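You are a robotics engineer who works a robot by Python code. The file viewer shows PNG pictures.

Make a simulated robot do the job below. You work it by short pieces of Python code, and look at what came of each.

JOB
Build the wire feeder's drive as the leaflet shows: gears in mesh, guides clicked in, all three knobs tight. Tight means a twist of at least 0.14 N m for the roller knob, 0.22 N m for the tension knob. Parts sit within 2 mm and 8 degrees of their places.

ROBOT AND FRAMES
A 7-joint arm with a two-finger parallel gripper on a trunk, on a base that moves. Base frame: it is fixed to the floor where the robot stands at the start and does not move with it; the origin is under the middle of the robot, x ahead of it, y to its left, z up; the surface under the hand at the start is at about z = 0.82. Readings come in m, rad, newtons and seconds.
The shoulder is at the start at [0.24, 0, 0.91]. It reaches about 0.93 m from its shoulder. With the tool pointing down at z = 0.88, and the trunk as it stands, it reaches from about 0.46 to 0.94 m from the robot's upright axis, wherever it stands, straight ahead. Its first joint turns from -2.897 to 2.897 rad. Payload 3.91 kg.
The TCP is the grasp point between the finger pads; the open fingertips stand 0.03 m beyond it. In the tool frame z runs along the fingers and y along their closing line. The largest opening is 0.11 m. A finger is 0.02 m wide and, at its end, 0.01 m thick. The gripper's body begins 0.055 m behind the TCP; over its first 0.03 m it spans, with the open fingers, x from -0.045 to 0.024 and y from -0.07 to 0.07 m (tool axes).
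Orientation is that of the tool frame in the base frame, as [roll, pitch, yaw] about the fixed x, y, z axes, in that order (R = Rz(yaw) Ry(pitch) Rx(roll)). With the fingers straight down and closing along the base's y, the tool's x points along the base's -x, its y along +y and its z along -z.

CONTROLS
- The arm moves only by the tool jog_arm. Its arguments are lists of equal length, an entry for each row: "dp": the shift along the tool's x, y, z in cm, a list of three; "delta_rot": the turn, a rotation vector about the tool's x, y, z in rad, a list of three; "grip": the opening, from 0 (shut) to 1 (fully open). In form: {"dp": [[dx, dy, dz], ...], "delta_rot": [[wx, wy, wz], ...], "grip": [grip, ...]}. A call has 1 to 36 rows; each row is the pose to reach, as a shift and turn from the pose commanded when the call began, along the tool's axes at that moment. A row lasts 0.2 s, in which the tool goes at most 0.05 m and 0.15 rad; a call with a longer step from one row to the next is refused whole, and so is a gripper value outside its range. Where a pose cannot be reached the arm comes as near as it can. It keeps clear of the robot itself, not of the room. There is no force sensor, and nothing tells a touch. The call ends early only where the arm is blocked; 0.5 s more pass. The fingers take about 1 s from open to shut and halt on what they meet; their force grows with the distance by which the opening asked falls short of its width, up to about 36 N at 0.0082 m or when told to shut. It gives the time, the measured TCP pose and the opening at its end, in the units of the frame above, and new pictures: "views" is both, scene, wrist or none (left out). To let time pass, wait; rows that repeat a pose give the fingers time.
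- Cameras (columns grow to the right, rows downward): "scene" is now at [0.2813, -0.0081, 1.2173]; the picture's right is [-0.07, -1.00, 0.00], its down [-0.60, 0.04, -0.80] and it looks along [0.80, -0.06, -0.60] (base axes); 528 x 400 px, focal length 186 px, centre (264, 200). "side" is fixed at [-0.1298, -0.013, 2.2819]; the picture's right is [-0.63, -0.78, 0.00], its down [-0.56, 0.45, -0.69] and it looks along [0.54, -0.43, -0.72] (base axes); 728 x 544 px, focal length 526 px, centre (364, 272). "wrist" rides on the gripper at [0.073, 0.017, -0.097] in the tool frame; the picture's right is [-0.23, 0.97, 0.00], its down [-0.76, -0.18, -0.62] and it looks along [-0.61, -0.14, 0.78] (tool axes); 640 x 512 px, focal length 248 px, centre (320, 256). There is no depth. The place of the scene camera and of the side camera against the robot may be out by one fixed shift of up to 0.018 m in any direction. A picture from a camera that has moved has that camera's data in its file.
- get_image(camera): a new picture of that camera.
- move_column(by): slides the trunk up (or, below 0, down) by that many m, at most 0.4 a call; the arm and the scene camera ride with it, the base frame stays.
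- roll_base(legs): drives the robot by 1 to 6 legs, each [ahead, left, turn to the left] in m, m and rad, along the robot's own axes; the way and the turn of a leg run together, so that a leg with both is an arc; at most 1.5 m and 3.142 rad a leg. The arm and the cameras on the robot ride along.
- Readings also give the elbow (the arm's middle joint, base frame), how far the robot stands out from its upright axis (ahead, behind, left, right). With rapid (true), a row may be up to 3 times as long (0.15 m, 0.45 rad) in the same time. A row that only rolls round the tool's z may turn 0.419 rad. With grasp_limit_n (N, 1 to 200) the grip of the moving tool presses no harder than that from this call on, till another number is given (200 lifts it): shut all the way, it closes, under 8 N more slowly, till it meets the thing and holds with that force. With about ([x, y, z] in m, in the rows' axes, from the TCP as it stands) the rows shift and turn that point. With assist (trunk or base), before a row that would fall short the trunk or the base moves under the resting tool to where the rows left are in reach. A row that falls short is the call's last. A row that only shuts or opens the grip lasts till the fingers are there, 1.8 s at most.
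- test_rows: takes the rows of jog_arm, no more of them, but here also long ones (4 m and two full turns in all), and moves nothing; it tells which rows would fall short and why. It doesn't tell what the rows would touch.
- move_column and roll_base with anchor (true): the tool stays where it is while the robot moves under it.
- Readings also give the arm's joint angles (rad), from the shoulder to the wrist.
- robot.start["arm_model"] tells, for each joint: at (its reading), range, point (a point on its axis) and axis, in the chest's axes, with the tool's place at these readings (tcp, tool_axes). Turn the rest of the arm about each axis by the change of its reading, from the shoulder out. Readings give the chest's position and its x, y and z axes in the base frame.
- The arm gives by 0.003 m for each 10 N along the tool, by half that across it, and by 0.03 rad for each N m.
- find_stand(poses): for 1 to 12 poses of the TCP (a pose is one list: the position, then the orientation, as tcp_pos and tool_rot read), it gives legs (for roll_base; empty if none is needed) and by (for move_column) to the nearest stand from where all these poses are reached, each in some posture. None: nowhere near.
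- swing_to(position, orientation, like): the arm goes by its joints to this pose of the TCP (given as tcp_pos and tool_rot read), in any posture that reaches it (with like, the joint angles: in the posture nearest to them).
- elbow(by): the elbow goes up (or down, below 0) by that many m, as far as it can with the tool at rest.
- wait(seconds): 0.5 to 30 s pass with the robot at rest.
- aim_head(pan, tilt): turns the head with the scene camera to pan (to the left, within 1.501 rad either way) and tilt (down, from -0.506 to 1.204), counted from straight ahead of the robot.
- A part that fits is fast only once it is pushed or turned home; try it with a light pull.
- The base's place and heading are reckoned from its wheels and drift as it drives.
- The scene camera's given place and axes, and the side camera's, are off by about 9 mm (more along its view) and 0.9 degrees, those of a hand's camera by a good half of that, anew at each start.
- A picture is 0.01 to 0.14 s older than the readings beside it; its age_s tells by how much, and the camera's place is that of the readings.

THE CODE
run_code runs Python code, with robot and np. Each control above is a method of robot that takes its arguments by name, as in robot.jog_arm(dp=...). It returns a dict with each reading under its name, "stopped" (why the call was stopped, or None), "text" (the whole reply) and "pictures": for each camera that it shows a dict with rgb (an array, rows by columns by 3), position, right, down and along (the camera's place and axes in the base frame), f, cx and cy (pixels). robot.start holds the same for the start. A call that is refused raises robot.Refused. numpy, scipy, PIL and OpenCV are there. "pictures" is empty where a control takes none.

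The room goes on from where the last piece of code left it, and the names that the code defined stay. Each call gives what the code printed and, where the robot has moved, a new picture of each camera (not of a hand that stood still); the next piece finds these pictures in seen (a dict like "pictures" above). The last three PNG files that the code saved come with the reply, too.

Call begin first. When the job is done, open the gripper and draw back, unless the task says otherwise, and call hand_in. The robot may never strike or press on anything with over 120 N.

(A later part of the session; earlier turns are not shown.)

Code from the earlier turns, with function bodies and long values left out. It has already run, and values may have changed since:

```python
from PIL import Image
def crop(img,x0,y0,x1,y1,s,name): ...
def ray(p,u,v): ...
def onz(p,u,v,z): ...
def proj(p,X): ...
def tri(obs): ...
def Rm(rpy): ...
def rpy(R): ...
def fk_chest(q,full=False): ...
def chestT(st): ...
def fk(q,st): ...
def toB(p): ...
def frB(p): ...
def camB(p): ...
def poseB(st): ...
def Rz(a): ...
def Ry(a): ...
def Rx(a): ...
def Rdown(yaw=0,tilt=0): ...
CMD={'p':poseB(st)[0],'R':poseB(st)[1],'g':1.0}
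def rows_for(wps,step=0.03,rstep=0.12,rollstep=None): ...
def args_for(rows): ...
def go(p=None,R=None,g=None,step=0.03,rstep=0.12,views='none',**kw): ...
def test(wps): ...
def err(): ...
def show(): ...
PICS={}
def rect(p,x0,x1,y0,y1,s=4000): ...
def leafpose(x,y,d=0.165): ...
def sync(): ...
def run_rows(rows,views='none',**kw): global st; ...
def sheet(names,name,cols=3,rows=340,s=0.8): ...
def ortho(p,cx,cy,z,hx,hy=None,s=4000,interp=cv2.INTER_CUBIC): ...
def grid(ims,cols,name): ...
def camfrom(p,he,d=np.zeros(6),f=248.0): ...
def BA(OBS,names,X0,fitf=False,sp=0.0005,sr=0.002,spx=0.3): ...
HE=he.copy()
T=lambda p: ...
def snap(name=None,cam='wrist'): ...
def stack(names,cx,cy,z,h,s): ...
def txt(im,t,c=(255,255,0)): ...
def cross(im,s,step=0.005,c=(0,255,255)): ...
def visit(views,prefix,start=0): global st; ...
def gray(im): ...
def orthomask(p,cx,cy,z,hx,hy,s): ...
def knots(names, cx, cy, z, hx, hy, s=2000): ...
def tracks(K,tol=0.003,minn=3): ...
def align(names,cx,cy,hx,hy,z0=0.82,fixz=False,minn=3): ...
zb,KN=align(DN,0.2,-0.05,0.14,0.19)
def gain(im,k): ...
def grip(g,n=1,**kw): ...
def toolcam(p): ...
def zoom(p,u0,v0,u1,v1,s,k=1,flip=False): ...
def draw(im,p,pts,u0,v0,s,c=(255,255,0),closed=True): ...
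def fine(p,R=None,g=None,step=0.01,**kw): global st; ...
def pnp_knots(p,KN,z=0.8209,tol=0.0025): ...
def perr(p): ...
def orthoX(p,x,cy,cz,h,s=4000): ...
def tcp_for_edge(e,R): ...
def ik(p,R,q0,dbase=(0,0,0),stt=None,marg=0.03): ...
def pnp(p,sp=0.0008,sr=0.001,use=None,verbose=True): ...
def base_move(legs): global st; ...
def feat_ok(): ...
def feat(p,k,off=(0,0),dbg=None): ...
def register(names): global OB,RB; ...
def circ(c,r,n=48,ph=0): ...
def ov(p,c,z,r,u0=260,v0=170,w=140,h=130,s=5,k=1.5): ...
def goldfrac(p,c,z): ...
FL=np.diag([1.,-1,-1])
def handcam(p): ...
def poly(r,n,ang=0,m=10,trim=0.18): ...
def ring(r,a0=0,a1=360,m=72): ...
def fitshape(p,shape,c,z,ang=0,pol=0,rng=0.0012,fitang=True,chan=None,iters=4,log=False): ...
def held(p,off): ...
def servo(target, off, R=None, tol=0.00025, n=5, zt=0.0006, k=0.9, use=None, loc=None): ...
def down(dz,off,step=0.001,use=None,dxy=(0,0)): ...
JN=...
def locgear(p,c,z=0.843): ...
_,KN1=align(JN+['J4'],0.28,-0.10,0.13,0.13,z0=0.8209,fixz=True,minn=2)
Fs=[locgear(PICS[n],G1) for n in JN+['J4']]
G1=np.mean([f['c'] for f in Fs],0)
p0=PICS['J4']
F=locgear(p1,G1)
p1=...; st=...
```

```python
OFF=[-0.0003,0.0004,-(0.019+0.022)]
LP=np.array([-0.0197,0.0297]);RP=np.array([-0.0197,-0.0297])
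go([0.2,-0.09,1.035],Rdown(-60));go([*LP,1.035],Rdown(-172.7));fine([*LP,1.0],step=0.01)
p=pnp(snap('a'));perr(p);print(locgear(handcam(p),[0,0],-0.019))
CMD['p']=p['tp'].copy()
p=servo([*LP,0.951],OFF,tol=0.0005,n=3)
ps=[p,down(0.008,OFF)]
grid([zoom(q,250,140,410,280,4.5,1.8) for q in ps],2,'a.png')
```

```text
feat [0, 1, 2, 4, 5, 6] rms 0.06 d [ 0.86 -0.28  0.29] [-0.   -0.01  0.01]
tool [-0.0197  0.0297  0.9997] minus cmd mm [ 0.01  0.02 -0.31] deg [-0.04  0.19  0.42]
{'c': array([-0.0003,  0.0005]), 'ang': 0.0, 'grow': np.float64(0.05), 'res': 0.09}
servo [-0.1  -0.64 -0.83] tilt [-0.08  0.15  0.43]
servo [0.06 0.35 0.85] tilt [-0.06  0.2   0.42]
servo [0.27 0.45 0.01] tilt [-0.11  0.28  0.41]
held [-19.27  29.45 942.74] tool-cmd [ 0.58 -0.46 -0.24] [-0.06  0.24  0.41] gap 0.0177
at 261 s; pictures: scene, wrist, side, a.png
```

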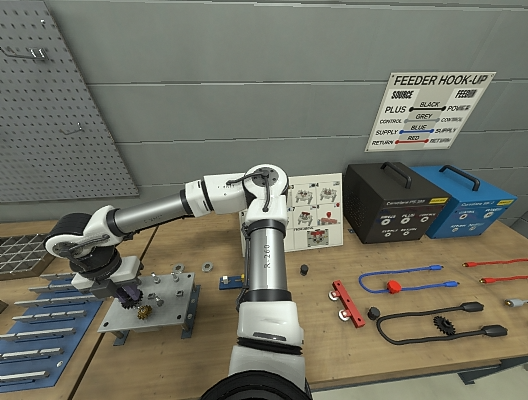

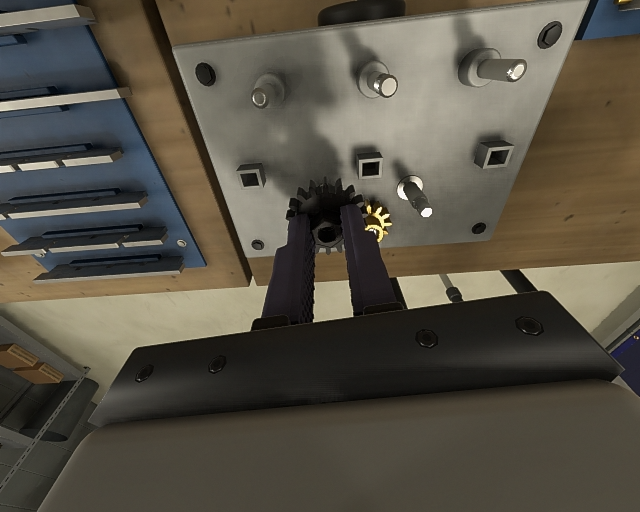

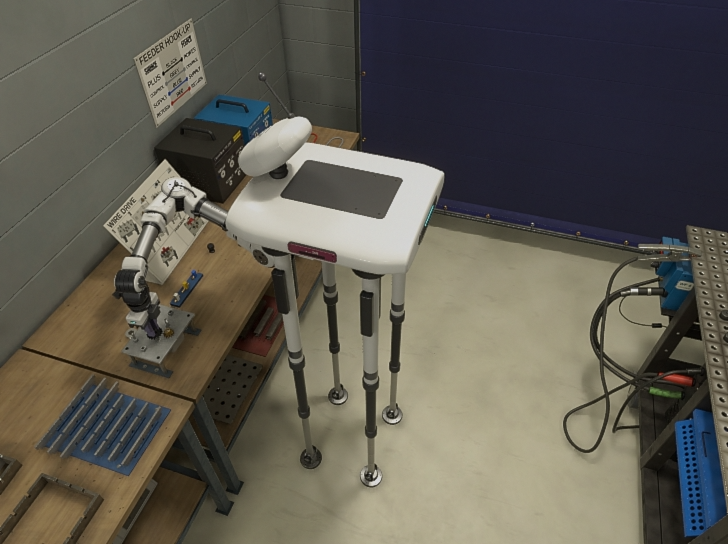

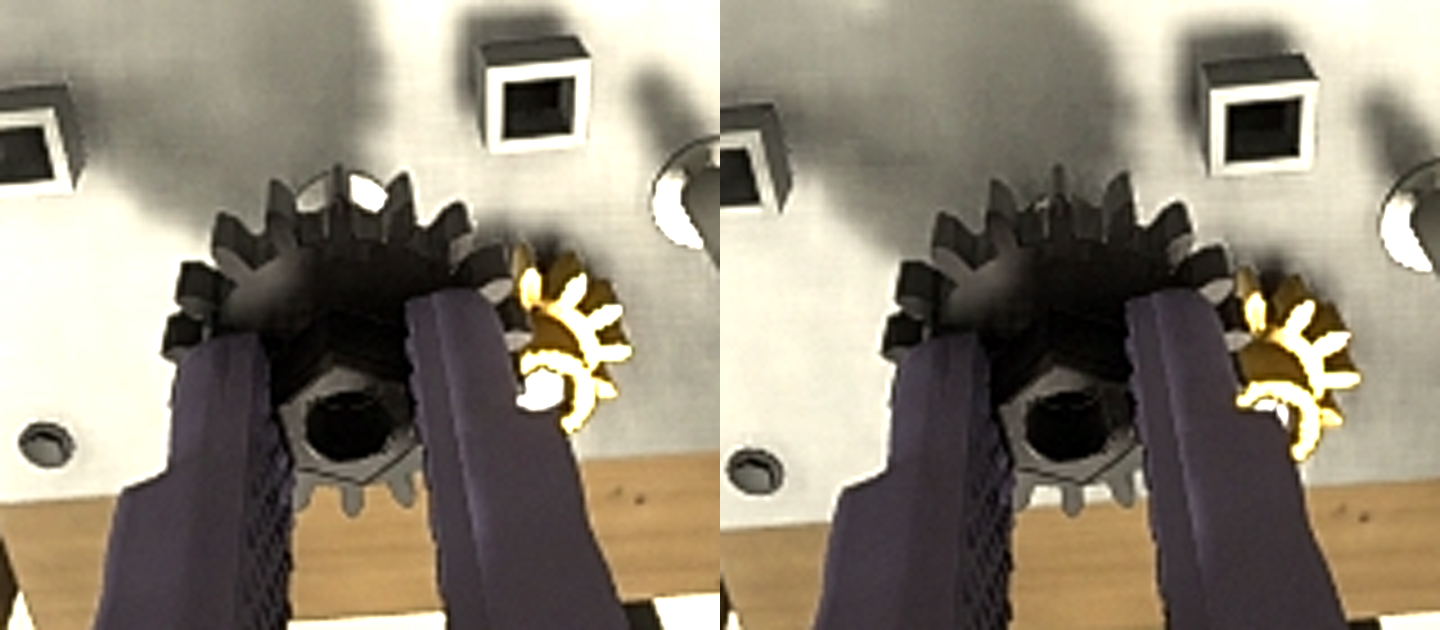

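```python
def lower(off,zs,target,use=None,thr=0.0018,k=0.5):
    ps=[];p=pnp(snap('s'),use=use,verbose=False)
    for z in zs:
        hc=CMD['p']+CMD['R']@FL@np.array(off);e=held(p,off)[:2]-target
        p=down(hc[2]-z,off,use=use,dxy=-k*e);ps.append(p)
        if (p['tp']-CMD['p'])[2]>thr: print('held up');break
    return ps
ps=lower(OFF,[0.9375,0.932,0.926,0.921,0.916,0.913,0.911],LP)
grid([zoom(q,250,140,410,280,2.4,1.8) for q in ps],4,'a.png')
```

```text
held [-19.94  29.64 937.51] tool-cmd [ 0.06 -0.39  0.01] [-0.07  0.14  0.43] gap 0.0177
held [-20.5   29.56 932.22] tool-cmd [-0.6  -0.52  0.22] [-0.04  0.18  0.4 ] gap 0.0177
held [-19.94  29.56 925.92] tool-cmd [-0.33 -0.64 -0.08] [0.03 0.33 0.43] gap 0.0177
held [-19.94  29.7  922.14] tool-cmd [-0.37 -0.53  1.14] [-0.03  0.44  0.42] gap 0.0177
held [-20.01  29.72 916.48] tool-cmd [-0.63 -0.51  0.47] [-0.03  0.34  0.41] gap 0.0177
held [-20.    29.78 913.42] tool-cmd [-0.76 -0.43  0.41] [-0.05  0.37  0.42] gap 0.0177
held [-19.95  29.77 913.37] tool-cmd [-0.9  -0.42  2.36] [-0.    0.31  0.39] gap 0.0177
held up
at 274 s; pictures: scene, wrist, side, a.png
```

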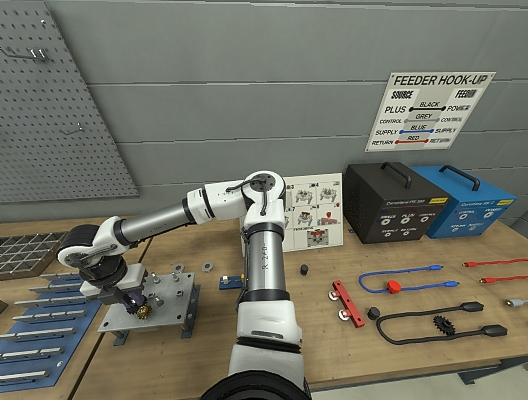

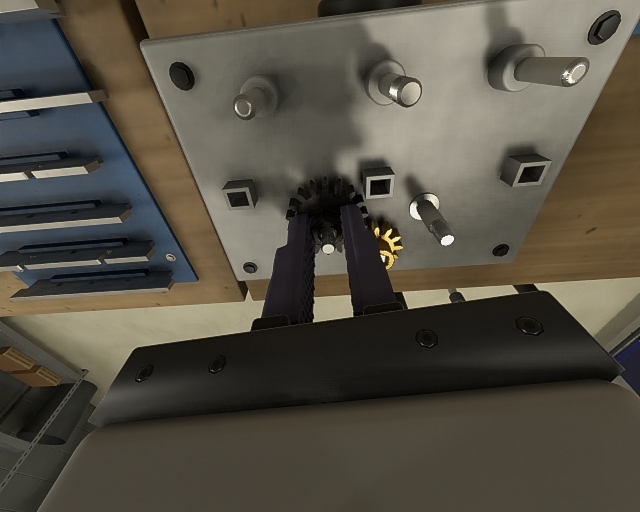

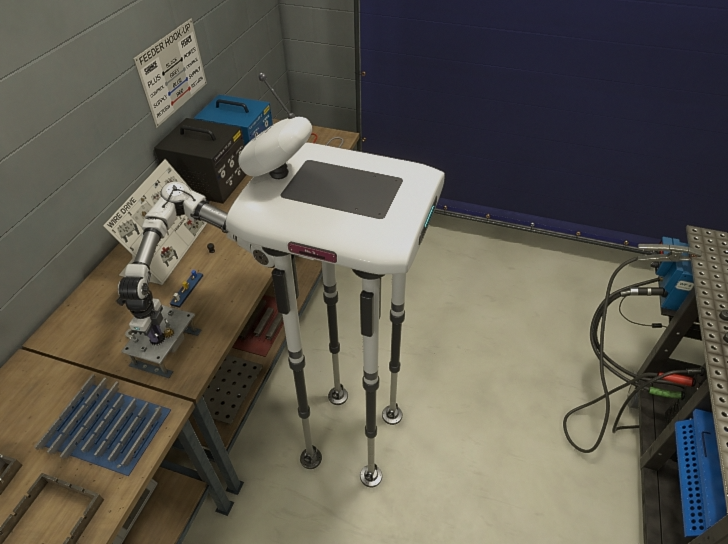

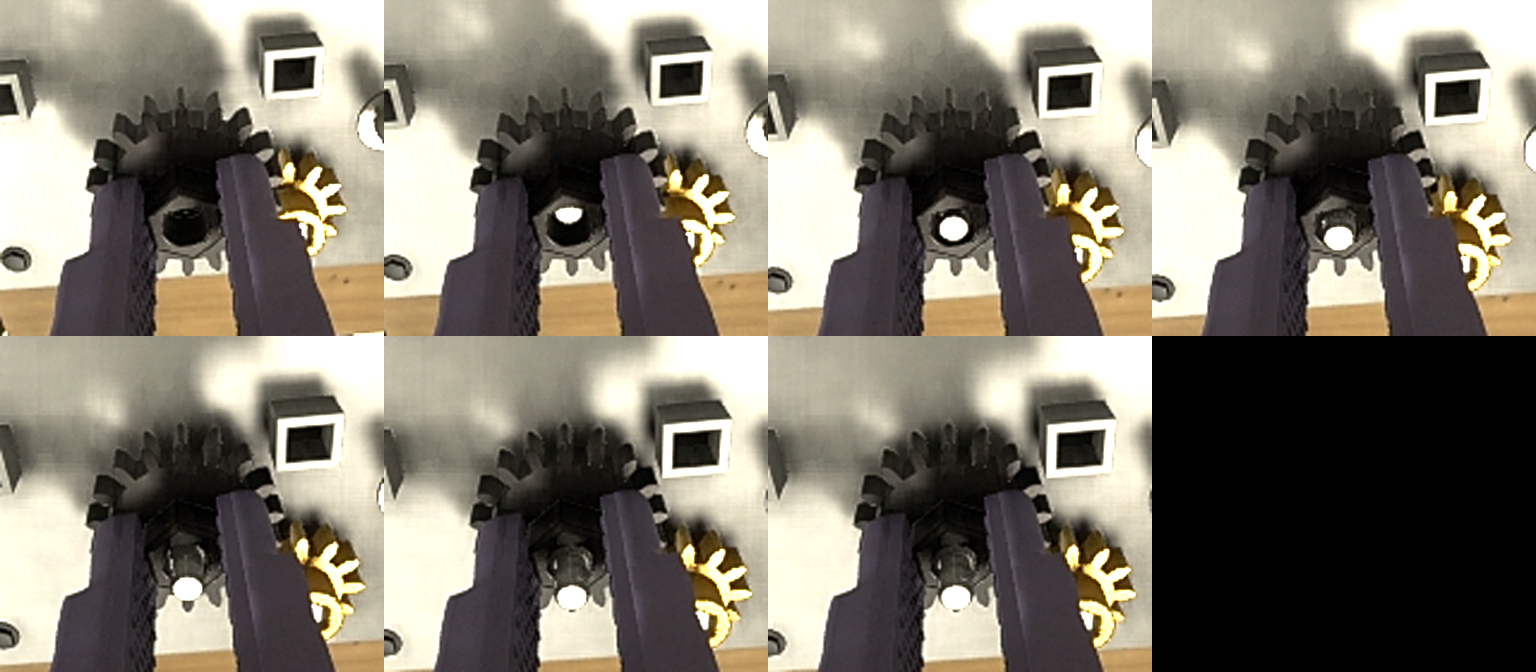

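```python
fine(CMD['p']+[0,0,0.002],step=0.001);grip(0.225);go(CMD['p']+[0,0,0.035],step=0.005)
KN_=visit([(-180,0,[-0.07,0.0,1.02])],'K');p=pnp(PICS['K0'])
grid([cross(gain(ortho(p,-0.025,0,0.9235,0.045,0.06,s=9000),1.4),9000)],1,'a.png')
go([-0.03,-0.1,1.06],Rdown(-120));go([0.0,-0.25,1.06],Rdown(-60))
r=robot.aim_head(pan=-0.6,tilt=0.9);C=camB(r['pictures']['scene'])
Image.fromarray(zoom(C,100,60,528,340,3.5)).save('b.png')
```

```text
t 279.1 p [-0.0697  0.0002  1.0198] err mm [ 0.3  0.2 -0.2] deg [ 0.15 -0.11  0.26] gap 0.0244 q [0.278, 1.894, -1.429, 2.224, -1.232, 1.484, 1.927]
feat [2, 3, 4, 5, 6] rms 0.11 d [1.52 1.06 0.29] [ 0.04 -0.    0.01]
at 285 s; pictures: scene, wrist, side, a.png, b.png
```

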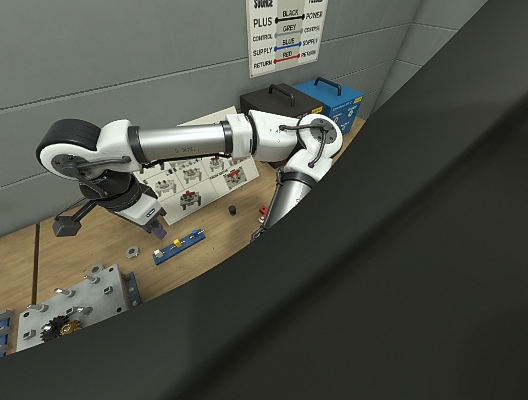

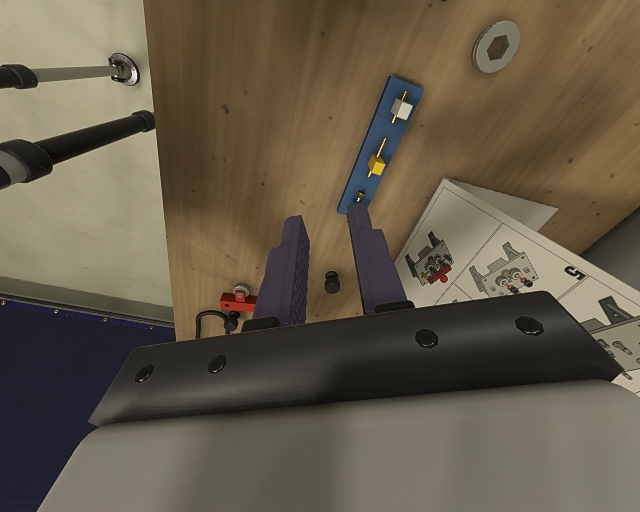

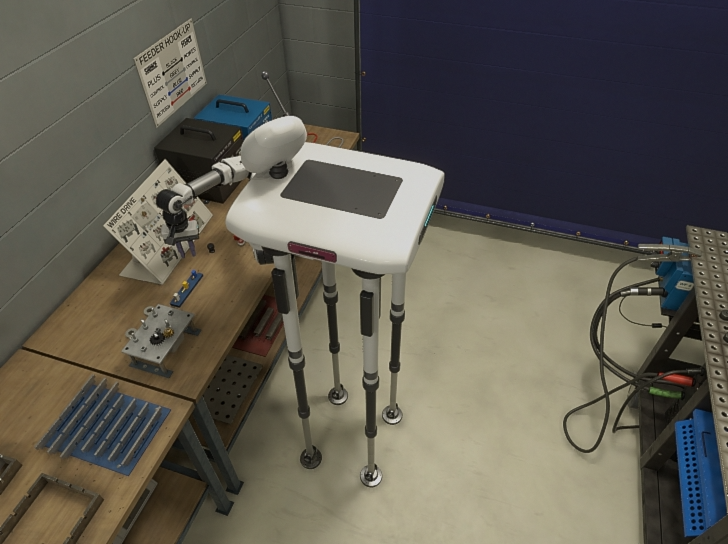

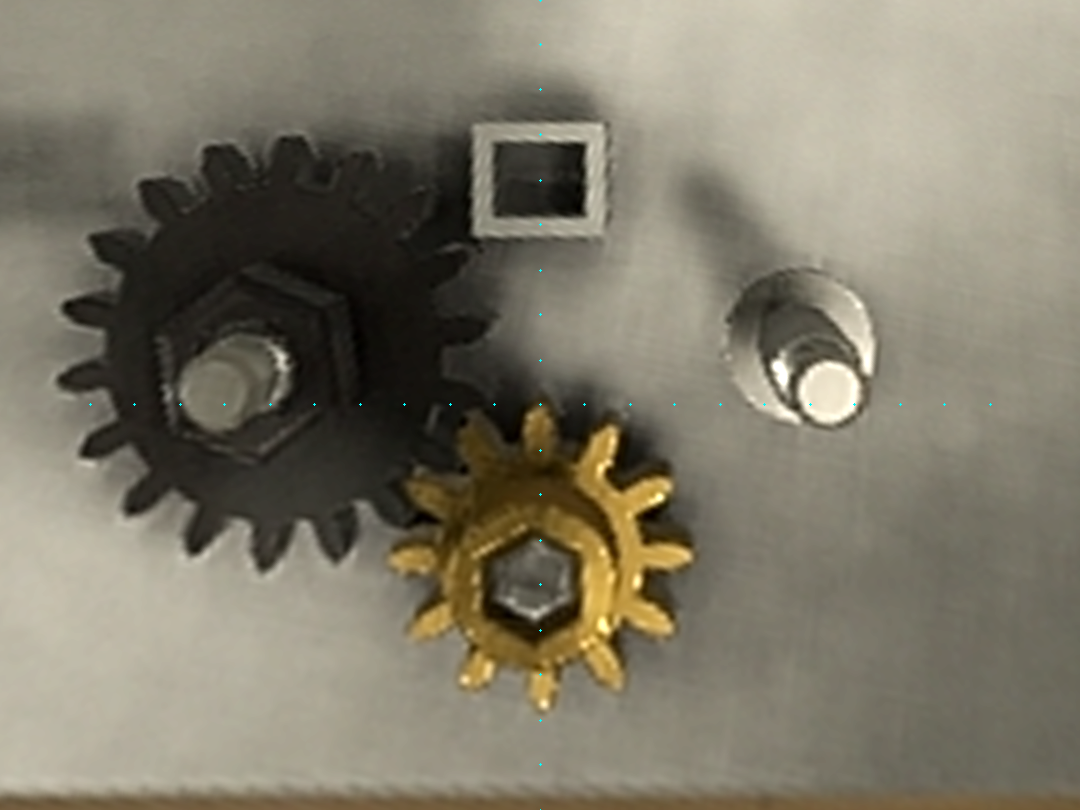

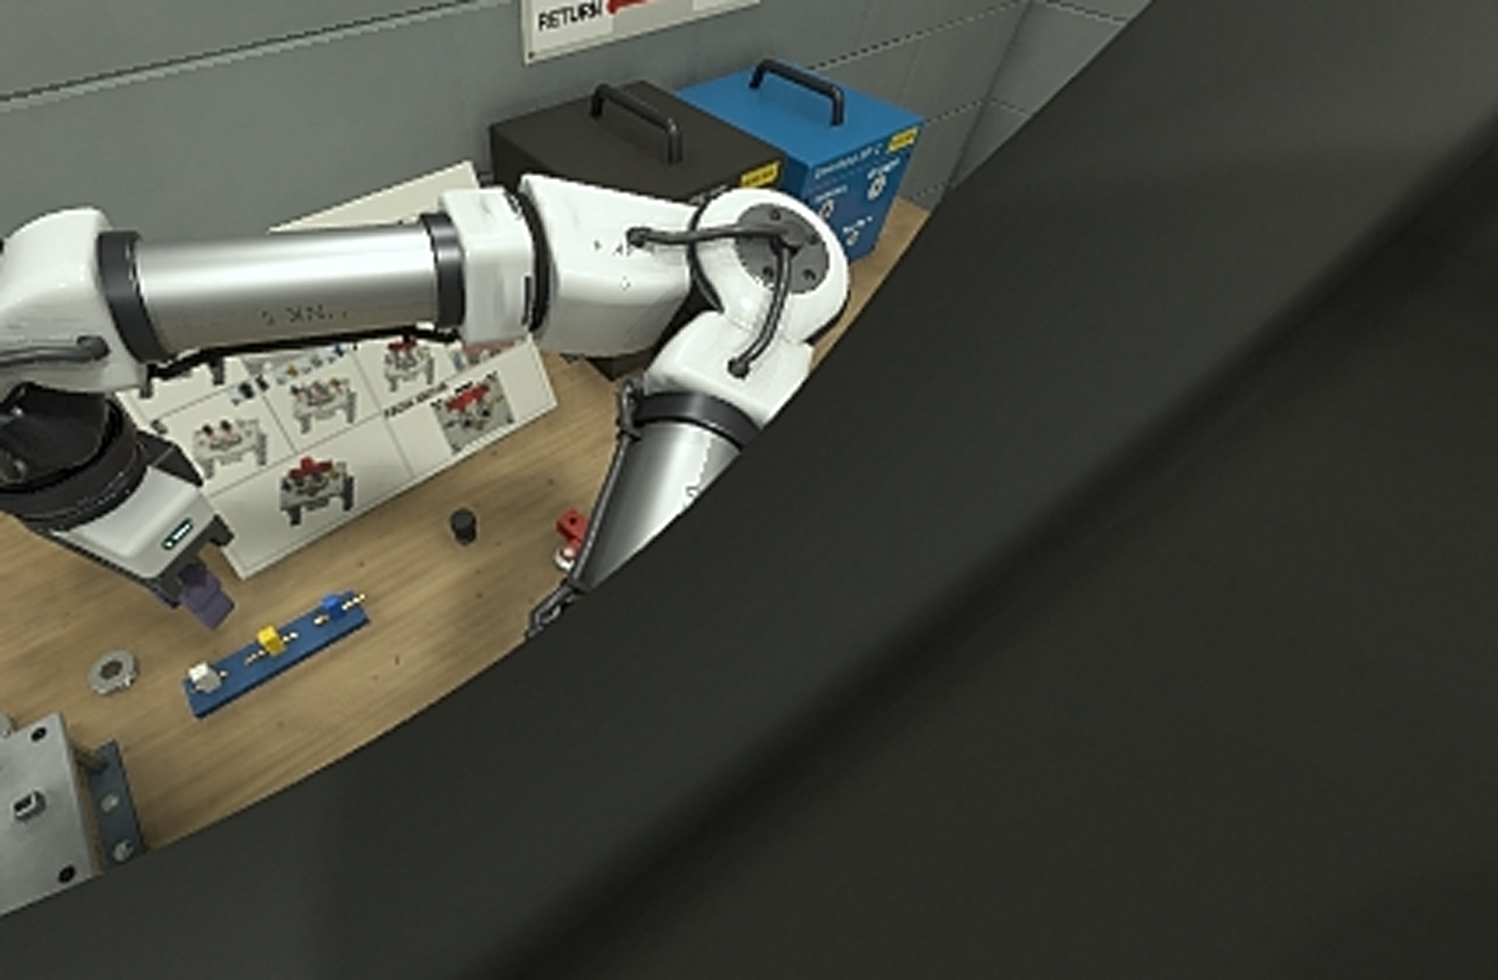

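```python
r=robot.aim_head(pan=-0.073,tilt=0.646)
for yw in (-60,-90,-130):
    print(yw,test([([0.0,-0.5,1.0],Rdown(yw),None),([-0.04,-0.7,0.98],Rdown(yw),None),([-0.11,-0.83,0.9],Rdown(yw),None)]))
q=st['joint angles']
for pp in ([0.0,-0.5,1.0],[-0.04,-0.7,0.98],[-0.11,-0.83,0.9]):
    q,r_,pts=ik(np.array(pp),Rdown(-90),q);print(q.round(2),pts[3])
print(toB(st['chest position']))
```

```text
-60 every row is in reach
-90 every row is in reach
-130 every row is in reach
[ 1.7   1.62 -1.36  2.21 -1.4   1.71 -1.06] [-0.328  -0.6422  1.1498]
[ 1.88  1.59 -1.43  1.81 -1.52  1.7  -1.66] [-0.3922 -0.6336  1.1365]
[ 1.93  1.51 -1.55  1.46 -1.64  1.59 -2.06] [-0.4102 -0.6283  1.1019]
[-0.4091 -0.2795  1.1247]
at 286 s; pictures: scene, wrist, side
```

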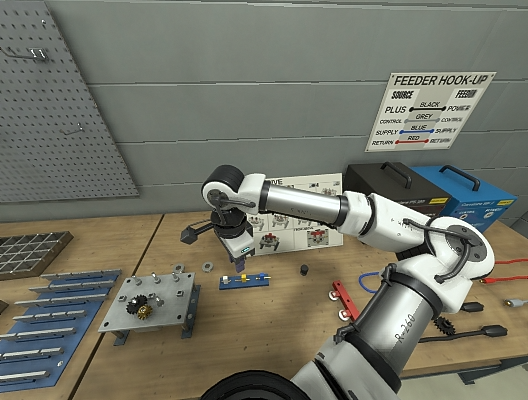

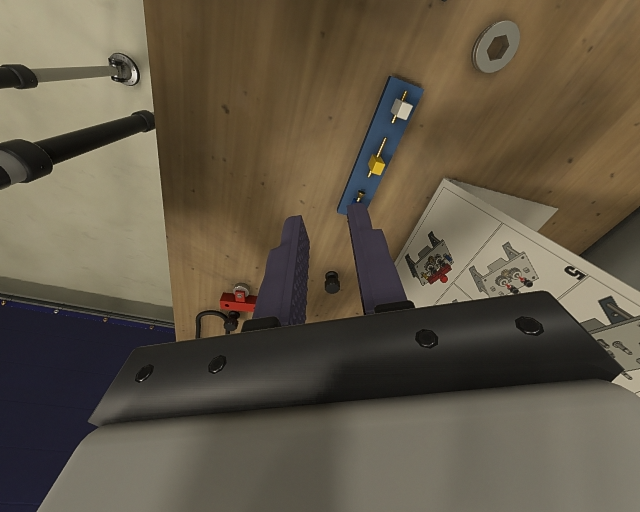

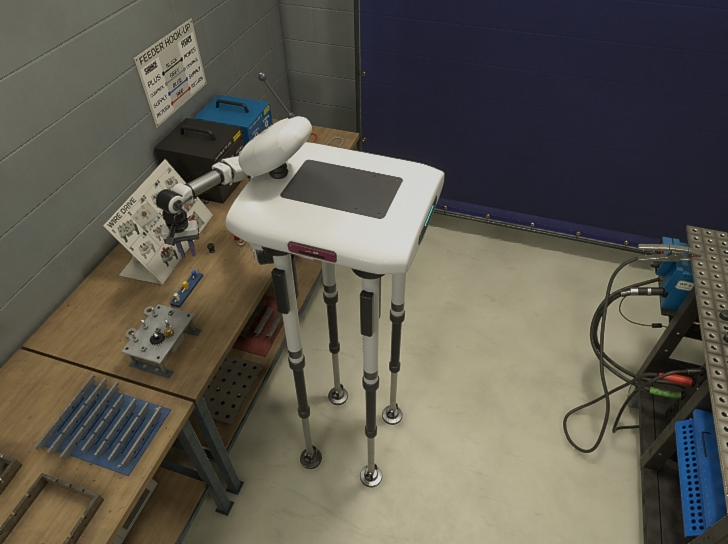

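```python
grip(1.0)
MN=visit([(-90,0,[0.02,-0.48,1.0]),(-90,0,[-0.03,-0.62,0.99]),(-90,0,[-0.04,-0.75,0.99]),(-90,0,[-0.08,-0.84,0.97])],'M')
sheet(MN,'a.png',cols=2,s=1.2);print(toB(st['elbow']))
grid([cross(ortho(PICS['M2'],-0.02,-0.72,0.83,0.17,0.22,3000),3000,0.02)],1,'b.png')
```

```text
t 290.1 p [ 0.0218 -0.4809  1.0002] err mm [ 1.8 -0.9  0.2] deg [-0.17  0.09  0.04] gap 0.1099 q [1.62, 1.667, -1.389, 2.183, -1.388, 1.665, -1.016]
t 292.0 p [-0.0274 -0.6181  0.9885] err mm [ 2.6  1.9 -1.5] deg [-0.11  0.09 -0.01] gap 0.1099 q [1.861, 1.621, -1.419, 2.014, -1.461, 1.688, -1.431]
t 293.9 p [-0.0382 -0.7501  0.9897] err mm [ 1.8 -0.1 -0.3] deg [-0.    0.09  0.04] gap 0.1099 q [1.841, 1.627, -1.449, 1.635, -1.51, 1.691, -1.796]
t 295.5 p [-0.0779 -0.8383  0.9703] err mm [2.1 1.7 0.3] deg [-0.23  0.15  0.1 ] gap 0.1099 q [1.833, 1.609, -1.485, 1.36, -1.552, 1.662, -2.065]
[-0.3759 -0.6381  1.1424]
at 296 s; pictures: scene, wrist, side, a.png, b.png
```

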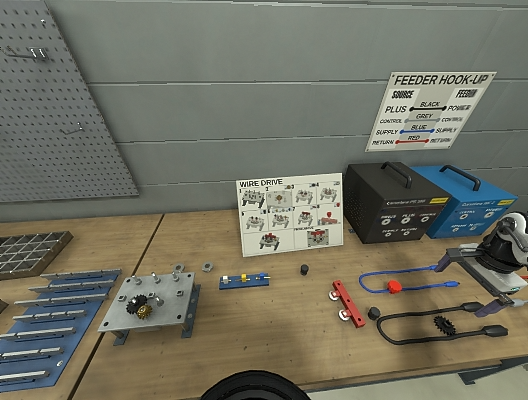

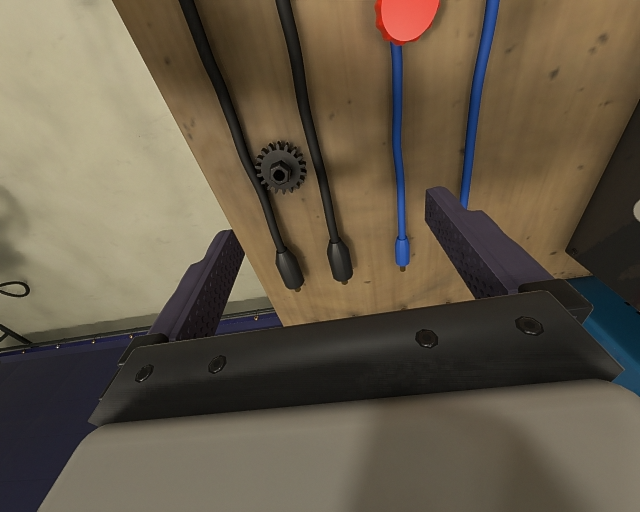

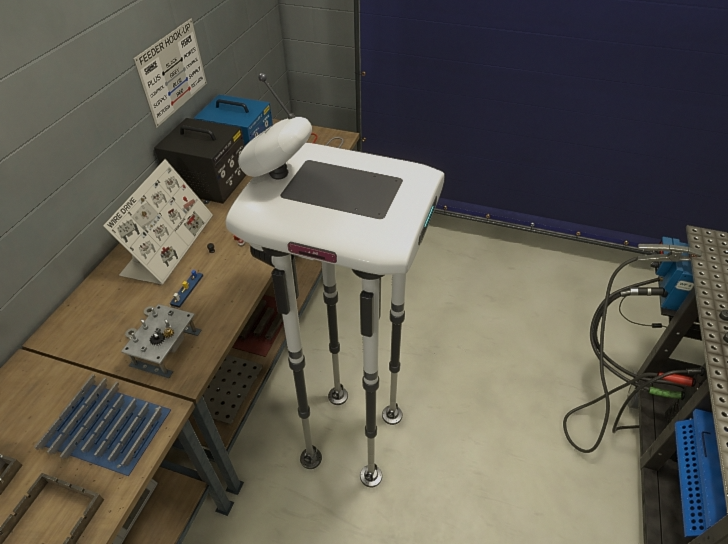

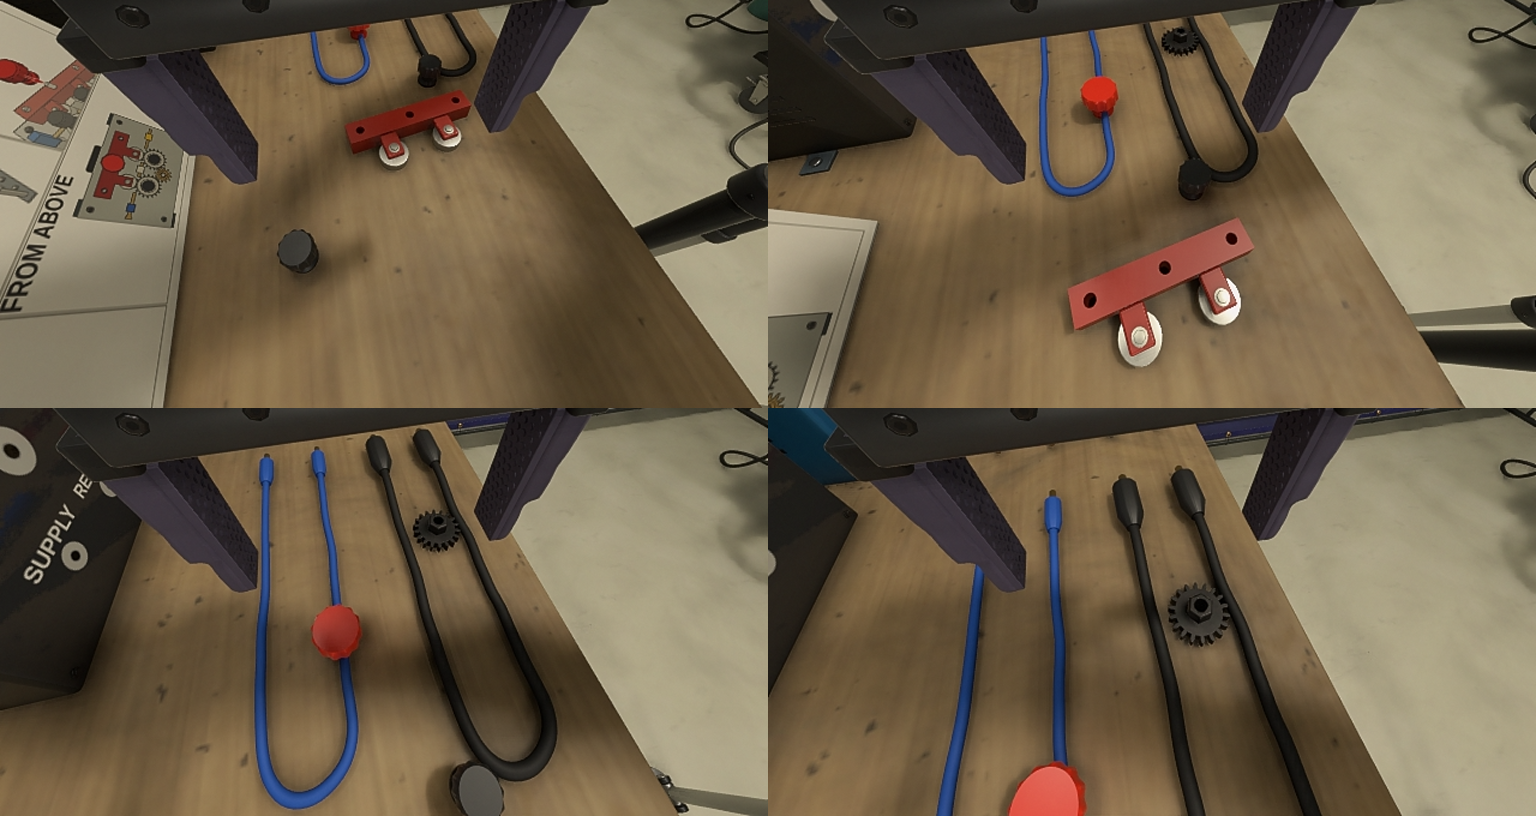

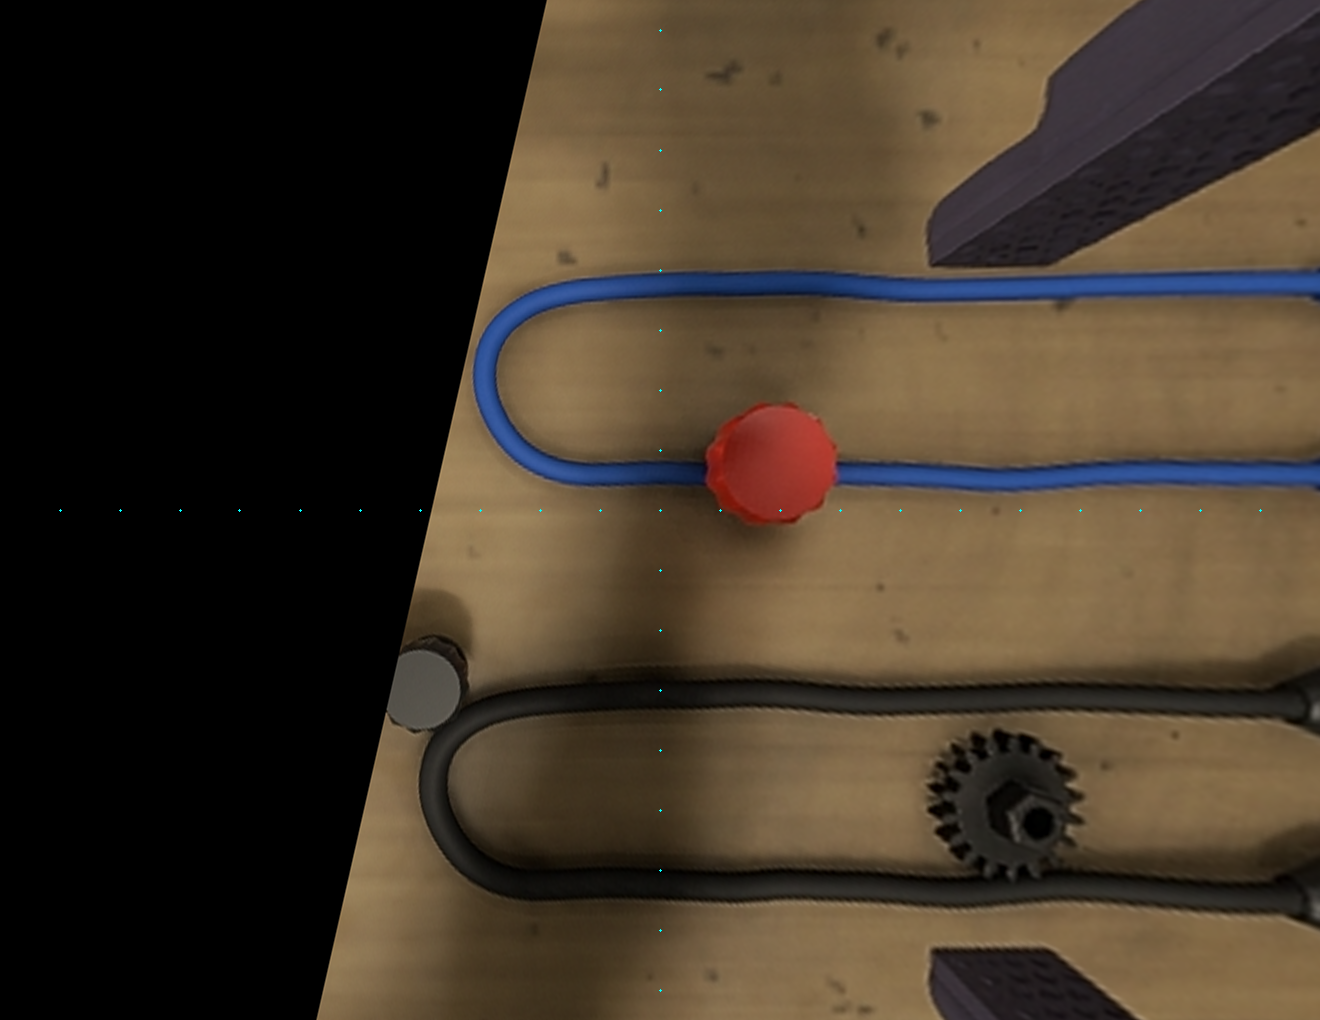

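```python
G2=np.array([-0.119,-0.836]);grip(0.4)
NN=visit([(-90,0,[-0.115,-0.85,0.91]),(-130,0,[-0.125,-0.85,0.915]),(-60,0,[-0.11,-0.85,0.915])],'N')
_,KN2=align(['M1','M2','M3']+NN,-0.03,-0.8,0.17,0.2,z0=0.8209,fixz=True,minn=2)
Fs=[locgear(PICS[n],G2) for n in NN+['M3']];print(Fs);G2=np.mean([f['c'] for f in Fs],0)
grid([txt(cross(gain(ortho(PICS[n],*G2,z,0.028,s=8000),2.2),8000),str(z)) for z in (0.831,0.843) for n in NN],3,'a.png')
```

```text
t 298.4 p [-0.1127 -0.8492  0.9126] err mm [2.3 0.8 2.6] deg [-0.06  0.09  0.22] gap 0.0436 q [1.906, 1.524, -1.536, 1.381, -1.625, 1.595, -2.122]
t 300.5 p [-0.1238 -0.8508  0.9145] err mm [ 1.2 -0.8 -0.5] deg [0.01 0.19 0.22] gap 0.0436 q [1.927, 1.529, -1.531, 1.389, -1.621, 1.604, -1.438]
t 303.6 p [-0.1082 -0.8503  0.917 ] err mm [ 1.8 -0.3  2. ] deg [-0.13 -0.12  0.07] gap 0.0436 q [1.894, 1.517, -1.534, 1.37, -1.632, 1.595, -2.644]
tracks 36
[13, 33, 28, 16, 13, 15]
z 0.8208998435511553 med px 0.07824015315247834
[[-0.14 -0.53 -0.85  0.02 -0.02 -0.04]
 [-0.06  0.21  0.17  0.09 -0.01  0.01]
 [-0.24 -0.2  -0.1  -0.01 -0.   -0.02]
 [ 0.25 -0.13  0.21 -0.04 -0.02  0.  ]
 [ 0.94  0.36  0.45  0.03 -0.01  0.03]
 [-0.38  0.22  0.6  -0.03  0.    0.  ]]
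[{'c': array([-0.1195, -0.8371]), 'ang': 0.0, 'grow': np.float64(0.12), 'res': 0.101}, {'c': array([-0.1196, -0.8371]), 'ang': 0.0, 'grow': np.float64(0.07), 'res': 0.235}, {'c': array([-0.1194, -0.8371]), 'ang': 0.0, 'grow': np.float64(0.07), 'res': 0.164}, {'c': array([-0.1196, -0.8371]), 'ang': 0.0, 'grow': np.float64(-0.08), 'res': 0.098}]
at 304 s; pictures: scene, wrist, side, a.png
```

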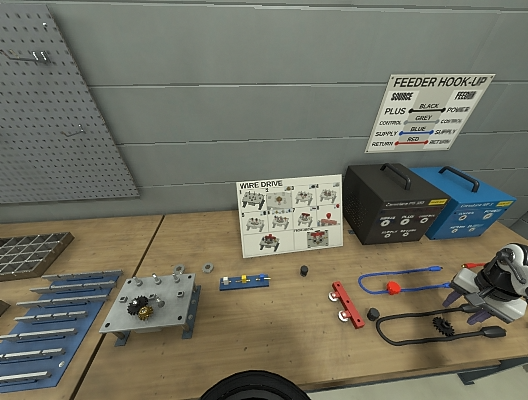

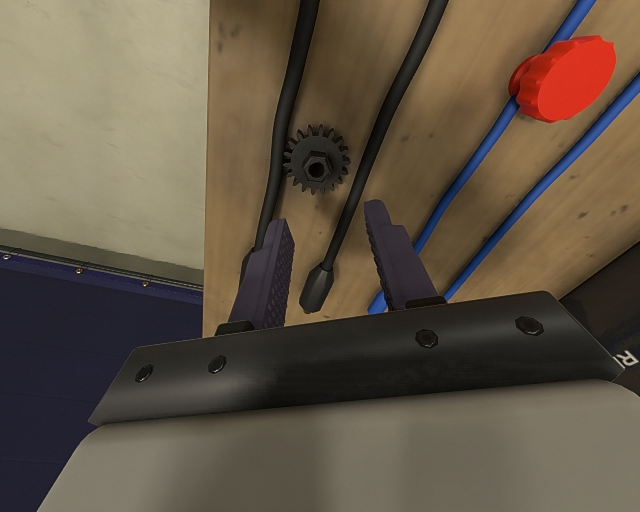

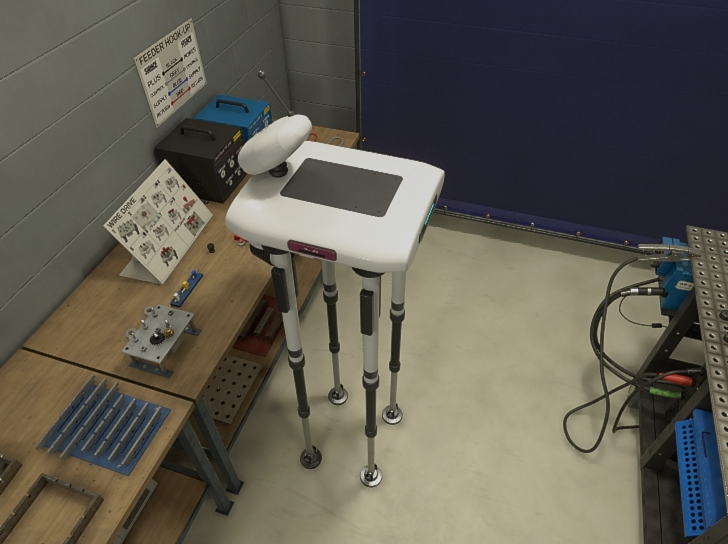

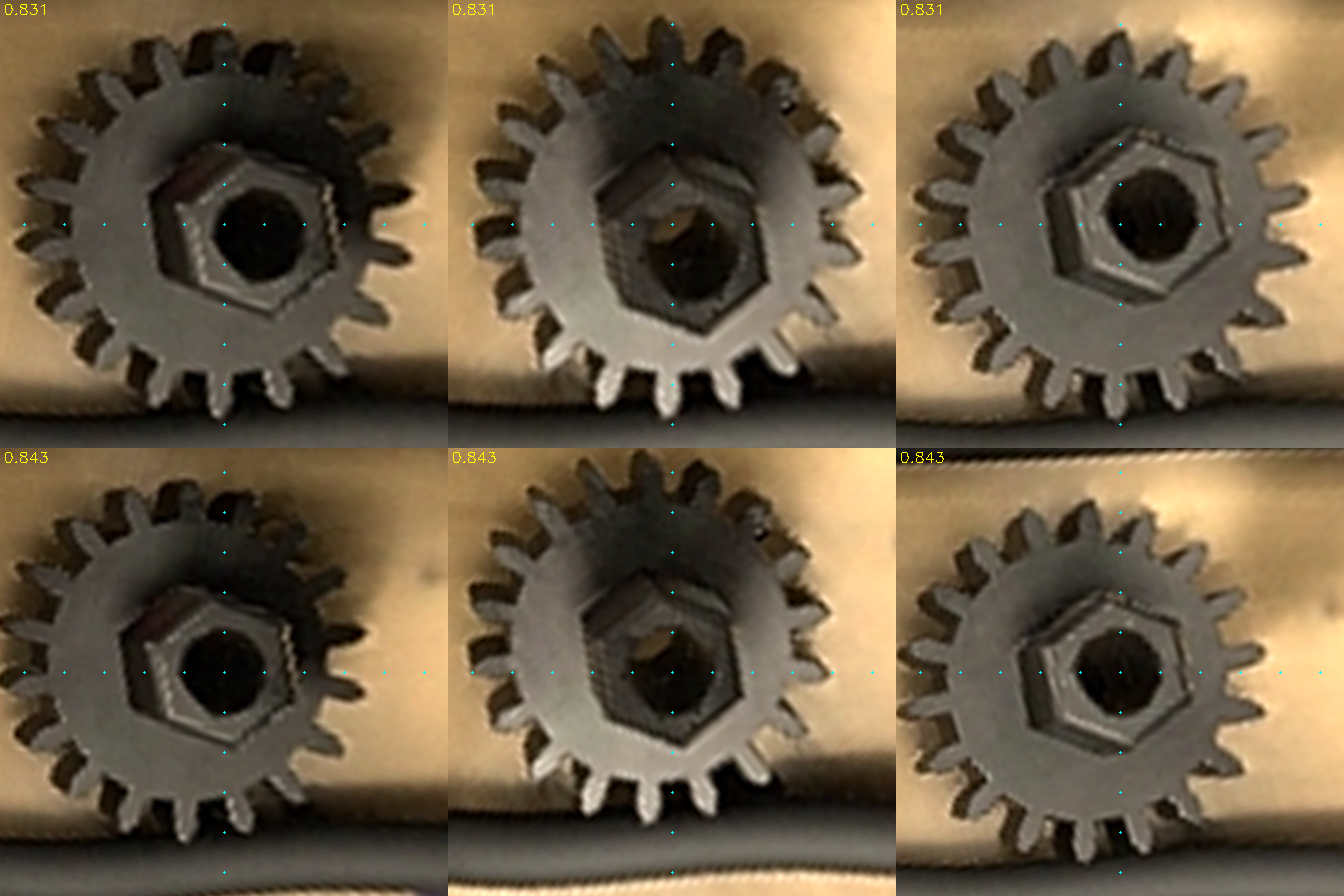

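```python
go([*G2,0.90],Rdown(-110.5),0.3)
fine([*G2,0.879],step=0.005);p0=pnp_knots(snap('a0'),KN2);perr(p0);F=locgear(p0,G2);print(F)
ok=np.linalg.norm(F['c']-G2)<0.001 and F['res']<0.3
if ok:
    CMD['p']=p0['tp'].copy()
    fine([*G2,0.8625],step=0.002);p1=pnp_knots(snap('a1'),KN2);perr(p1);F=locgear(p1,G2);print(F)
    ok=np.linalg.norm(F['c']-G2)<0.001 and F['res']<0.3
if ok:
    grip(0.0);st=robot.wait(seconds=0.5);show();p1=pnp_knots(snap('a1'),KN2);perr(p1)
    zt=p1['tp'][2]-0.843;print('zt',zt)
    go([*G2,0.885],step=0.003);fine([*G2,0.95],step=0.02);p2=snap('a2')
    for q in (p1,p2): print(locgear(handcam(q),[0,0],-zt))
    grid([cross(gain(ortho(handcam(q),0,0,z,0.028,s=8000),2.5),8000) for q in (p1,p2) for z in (-zt,-zt-0.012,-zt-0.022)],3,'a.png')
```

```text
knots 8 d [ 0.93 -0.8   0.74]
tool [-0.1173 -0.8386  0.8806] minus cmd mm [ 2.19 -1.44  1.55] deg [-0.18  0.09  0.13]
{'c': array([-0.1197, -0.8371]), 'ang': 0.0, 'grow': np.float64(-0.03), 'res': 0.158}
knots 9 d [ 1.26  0.41 -0.33]
tool [-0.1198 -0.8369  0.8623] minus cmd mm [-0.22  0.19 -0.21] deg [-0.17  0.2   0.13]
{'c': array([-0.1195, -0.8373]), 'ang': 0.0, 'grow': np.float64(0.02), 'res': 0.165}
t 311.5 p [-0.1199 -0.8359  0.8613] err mm [-0.4  1.2 -1.2] deg [-0.16  0.22  0.2 ] gap 0.0175 q [1.943, 1.431, -1.581, 1.435, -1.712, 1.541, -1.744]
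knots 9 d [ 1.25  0.35 -0.49]
tool [-0.1197 -0.837   0.8624] minus cmd mm [-0.11  0.15 -0.14] deg [-0.19  0.13  0.12]
zt 0.019356508620851365
{'c': array([-0.0001,  0.0004]), 'ang': 0.0, 'grow': np.float64(-0.18), 'res': 0.187}
{'c': array([-0.0001,  0.0009]), 'ang': 0.0, 'grow': np.float64(-0.26), 'res': 0.186}
at 315 s; pictures: scene, wrist, side, a.png
```

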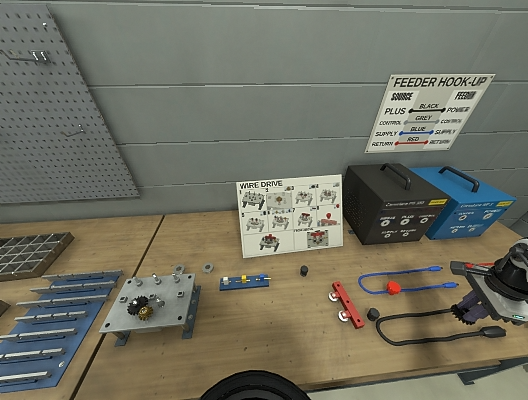

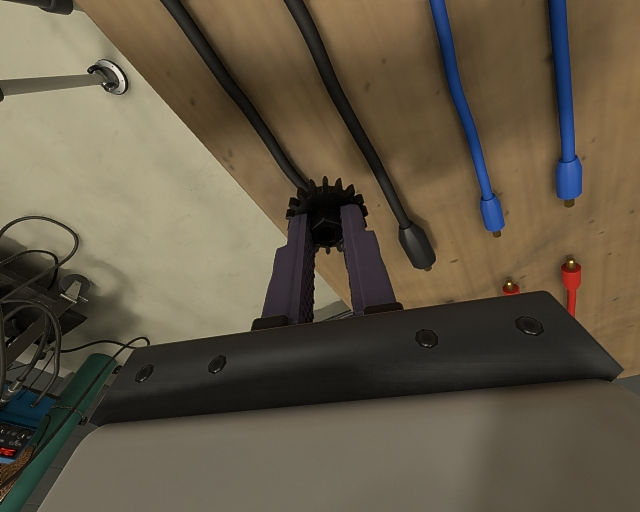

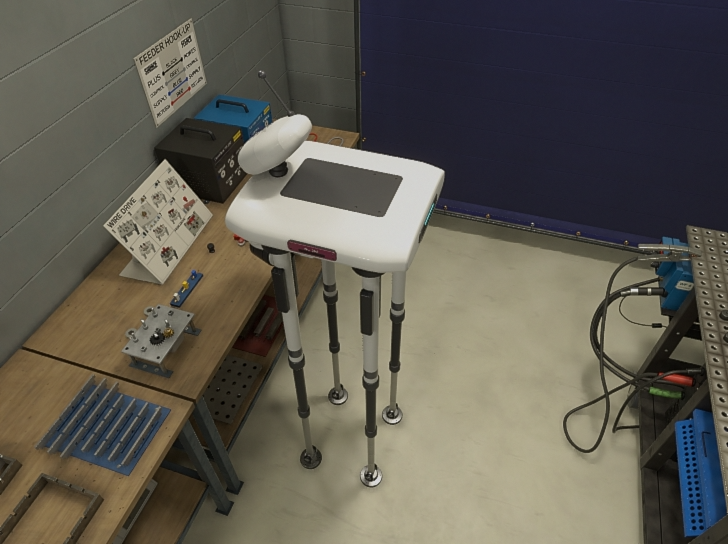

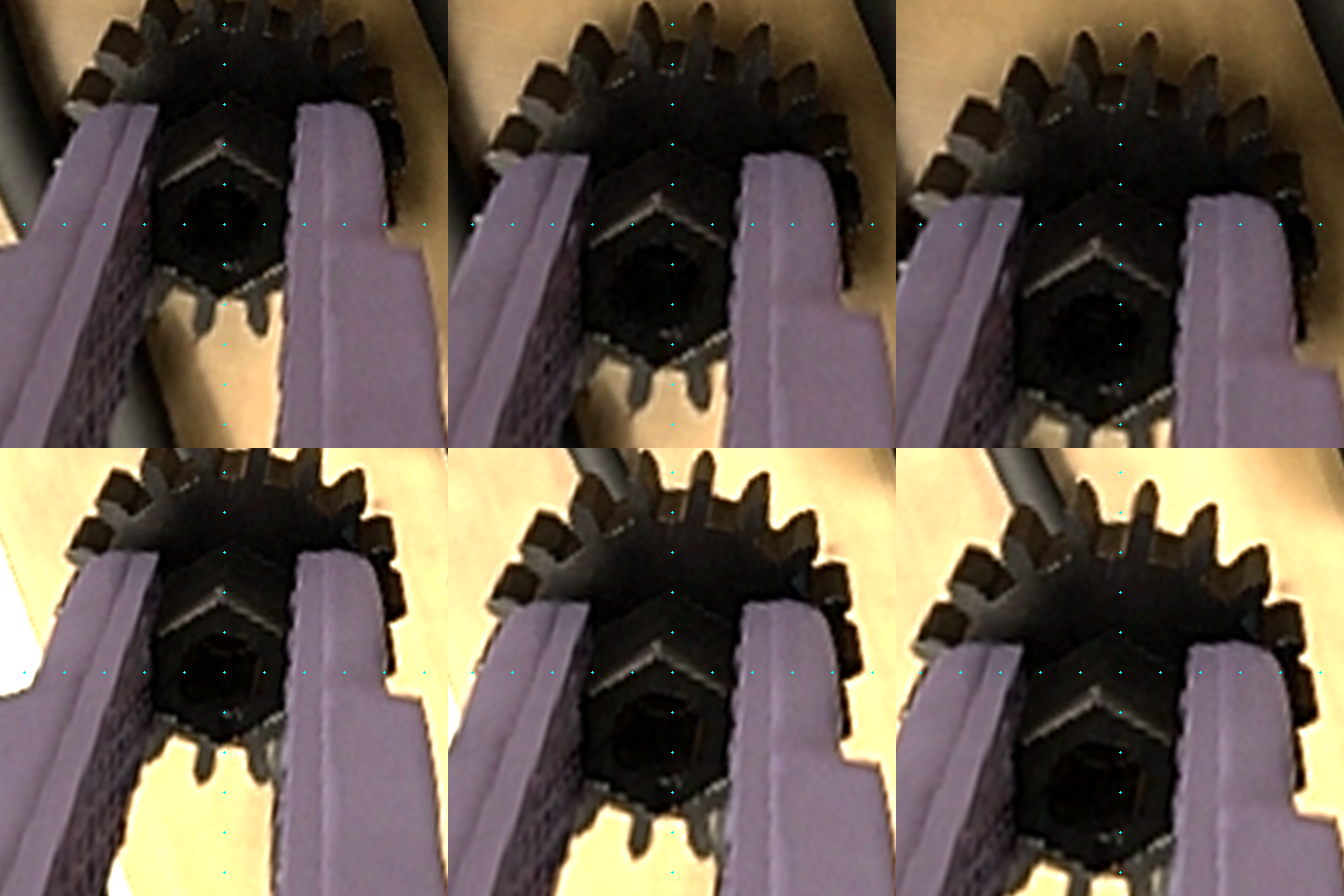

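```python
OFF=[-0.0001,0.0004,-(0.01936+0.022)]
wp=[([-0.09,-0.78,1.02],None,None),([0.0,-0.55,1.035],Rdown(-120),None),([0.03,-0.3,1.035],Rdown(-150),None),([*RP,1.035],Rdown(-188.6),None)]
print(test(wp));run_rows(rows_for(wp));fine([*RP,1.0],step=0.01)
p=pnp(snap('a'));perr(p);print(locgear(handcam(p),[0,0],-0.01936));pin=p
CMD['p']=p['tp'].copy()
p=servo([*RP,0.951],OFF,tol=0.0005,n=3)
ps=[p,down(0.008,OFF)]
grid([zoom(q,250,140,410,280,4.5,1.8) for q in ps],2,'a.png')
```

```text
every row is in reach
feat [0, 4, 5, 6] rms 0.2 d [0.49 1.33 1.18] [ 0.05 -0.03  0.07]
tool [-0.0221 -0.0277  0.9983] minus cmd mm [-2.44  1.99 -1.65] deg [ 0.1  -0.02  0.25]
{'c': array([-0.0002,  0.0003]), 'ang': 0.0, 'grow': np.float64(0.11), 'res': 0.085}
servo [ 0.16  0.3  -0.09] tilt [0.12 0.01 0.24]
held [-19.3  -30.35 943.24] tool-cmd [ 0.44 -0.73  0.24] [0.11 0.04 0.27] gap 0.0175
at 327 s; pictures: scene, wrist, side, a.png
```

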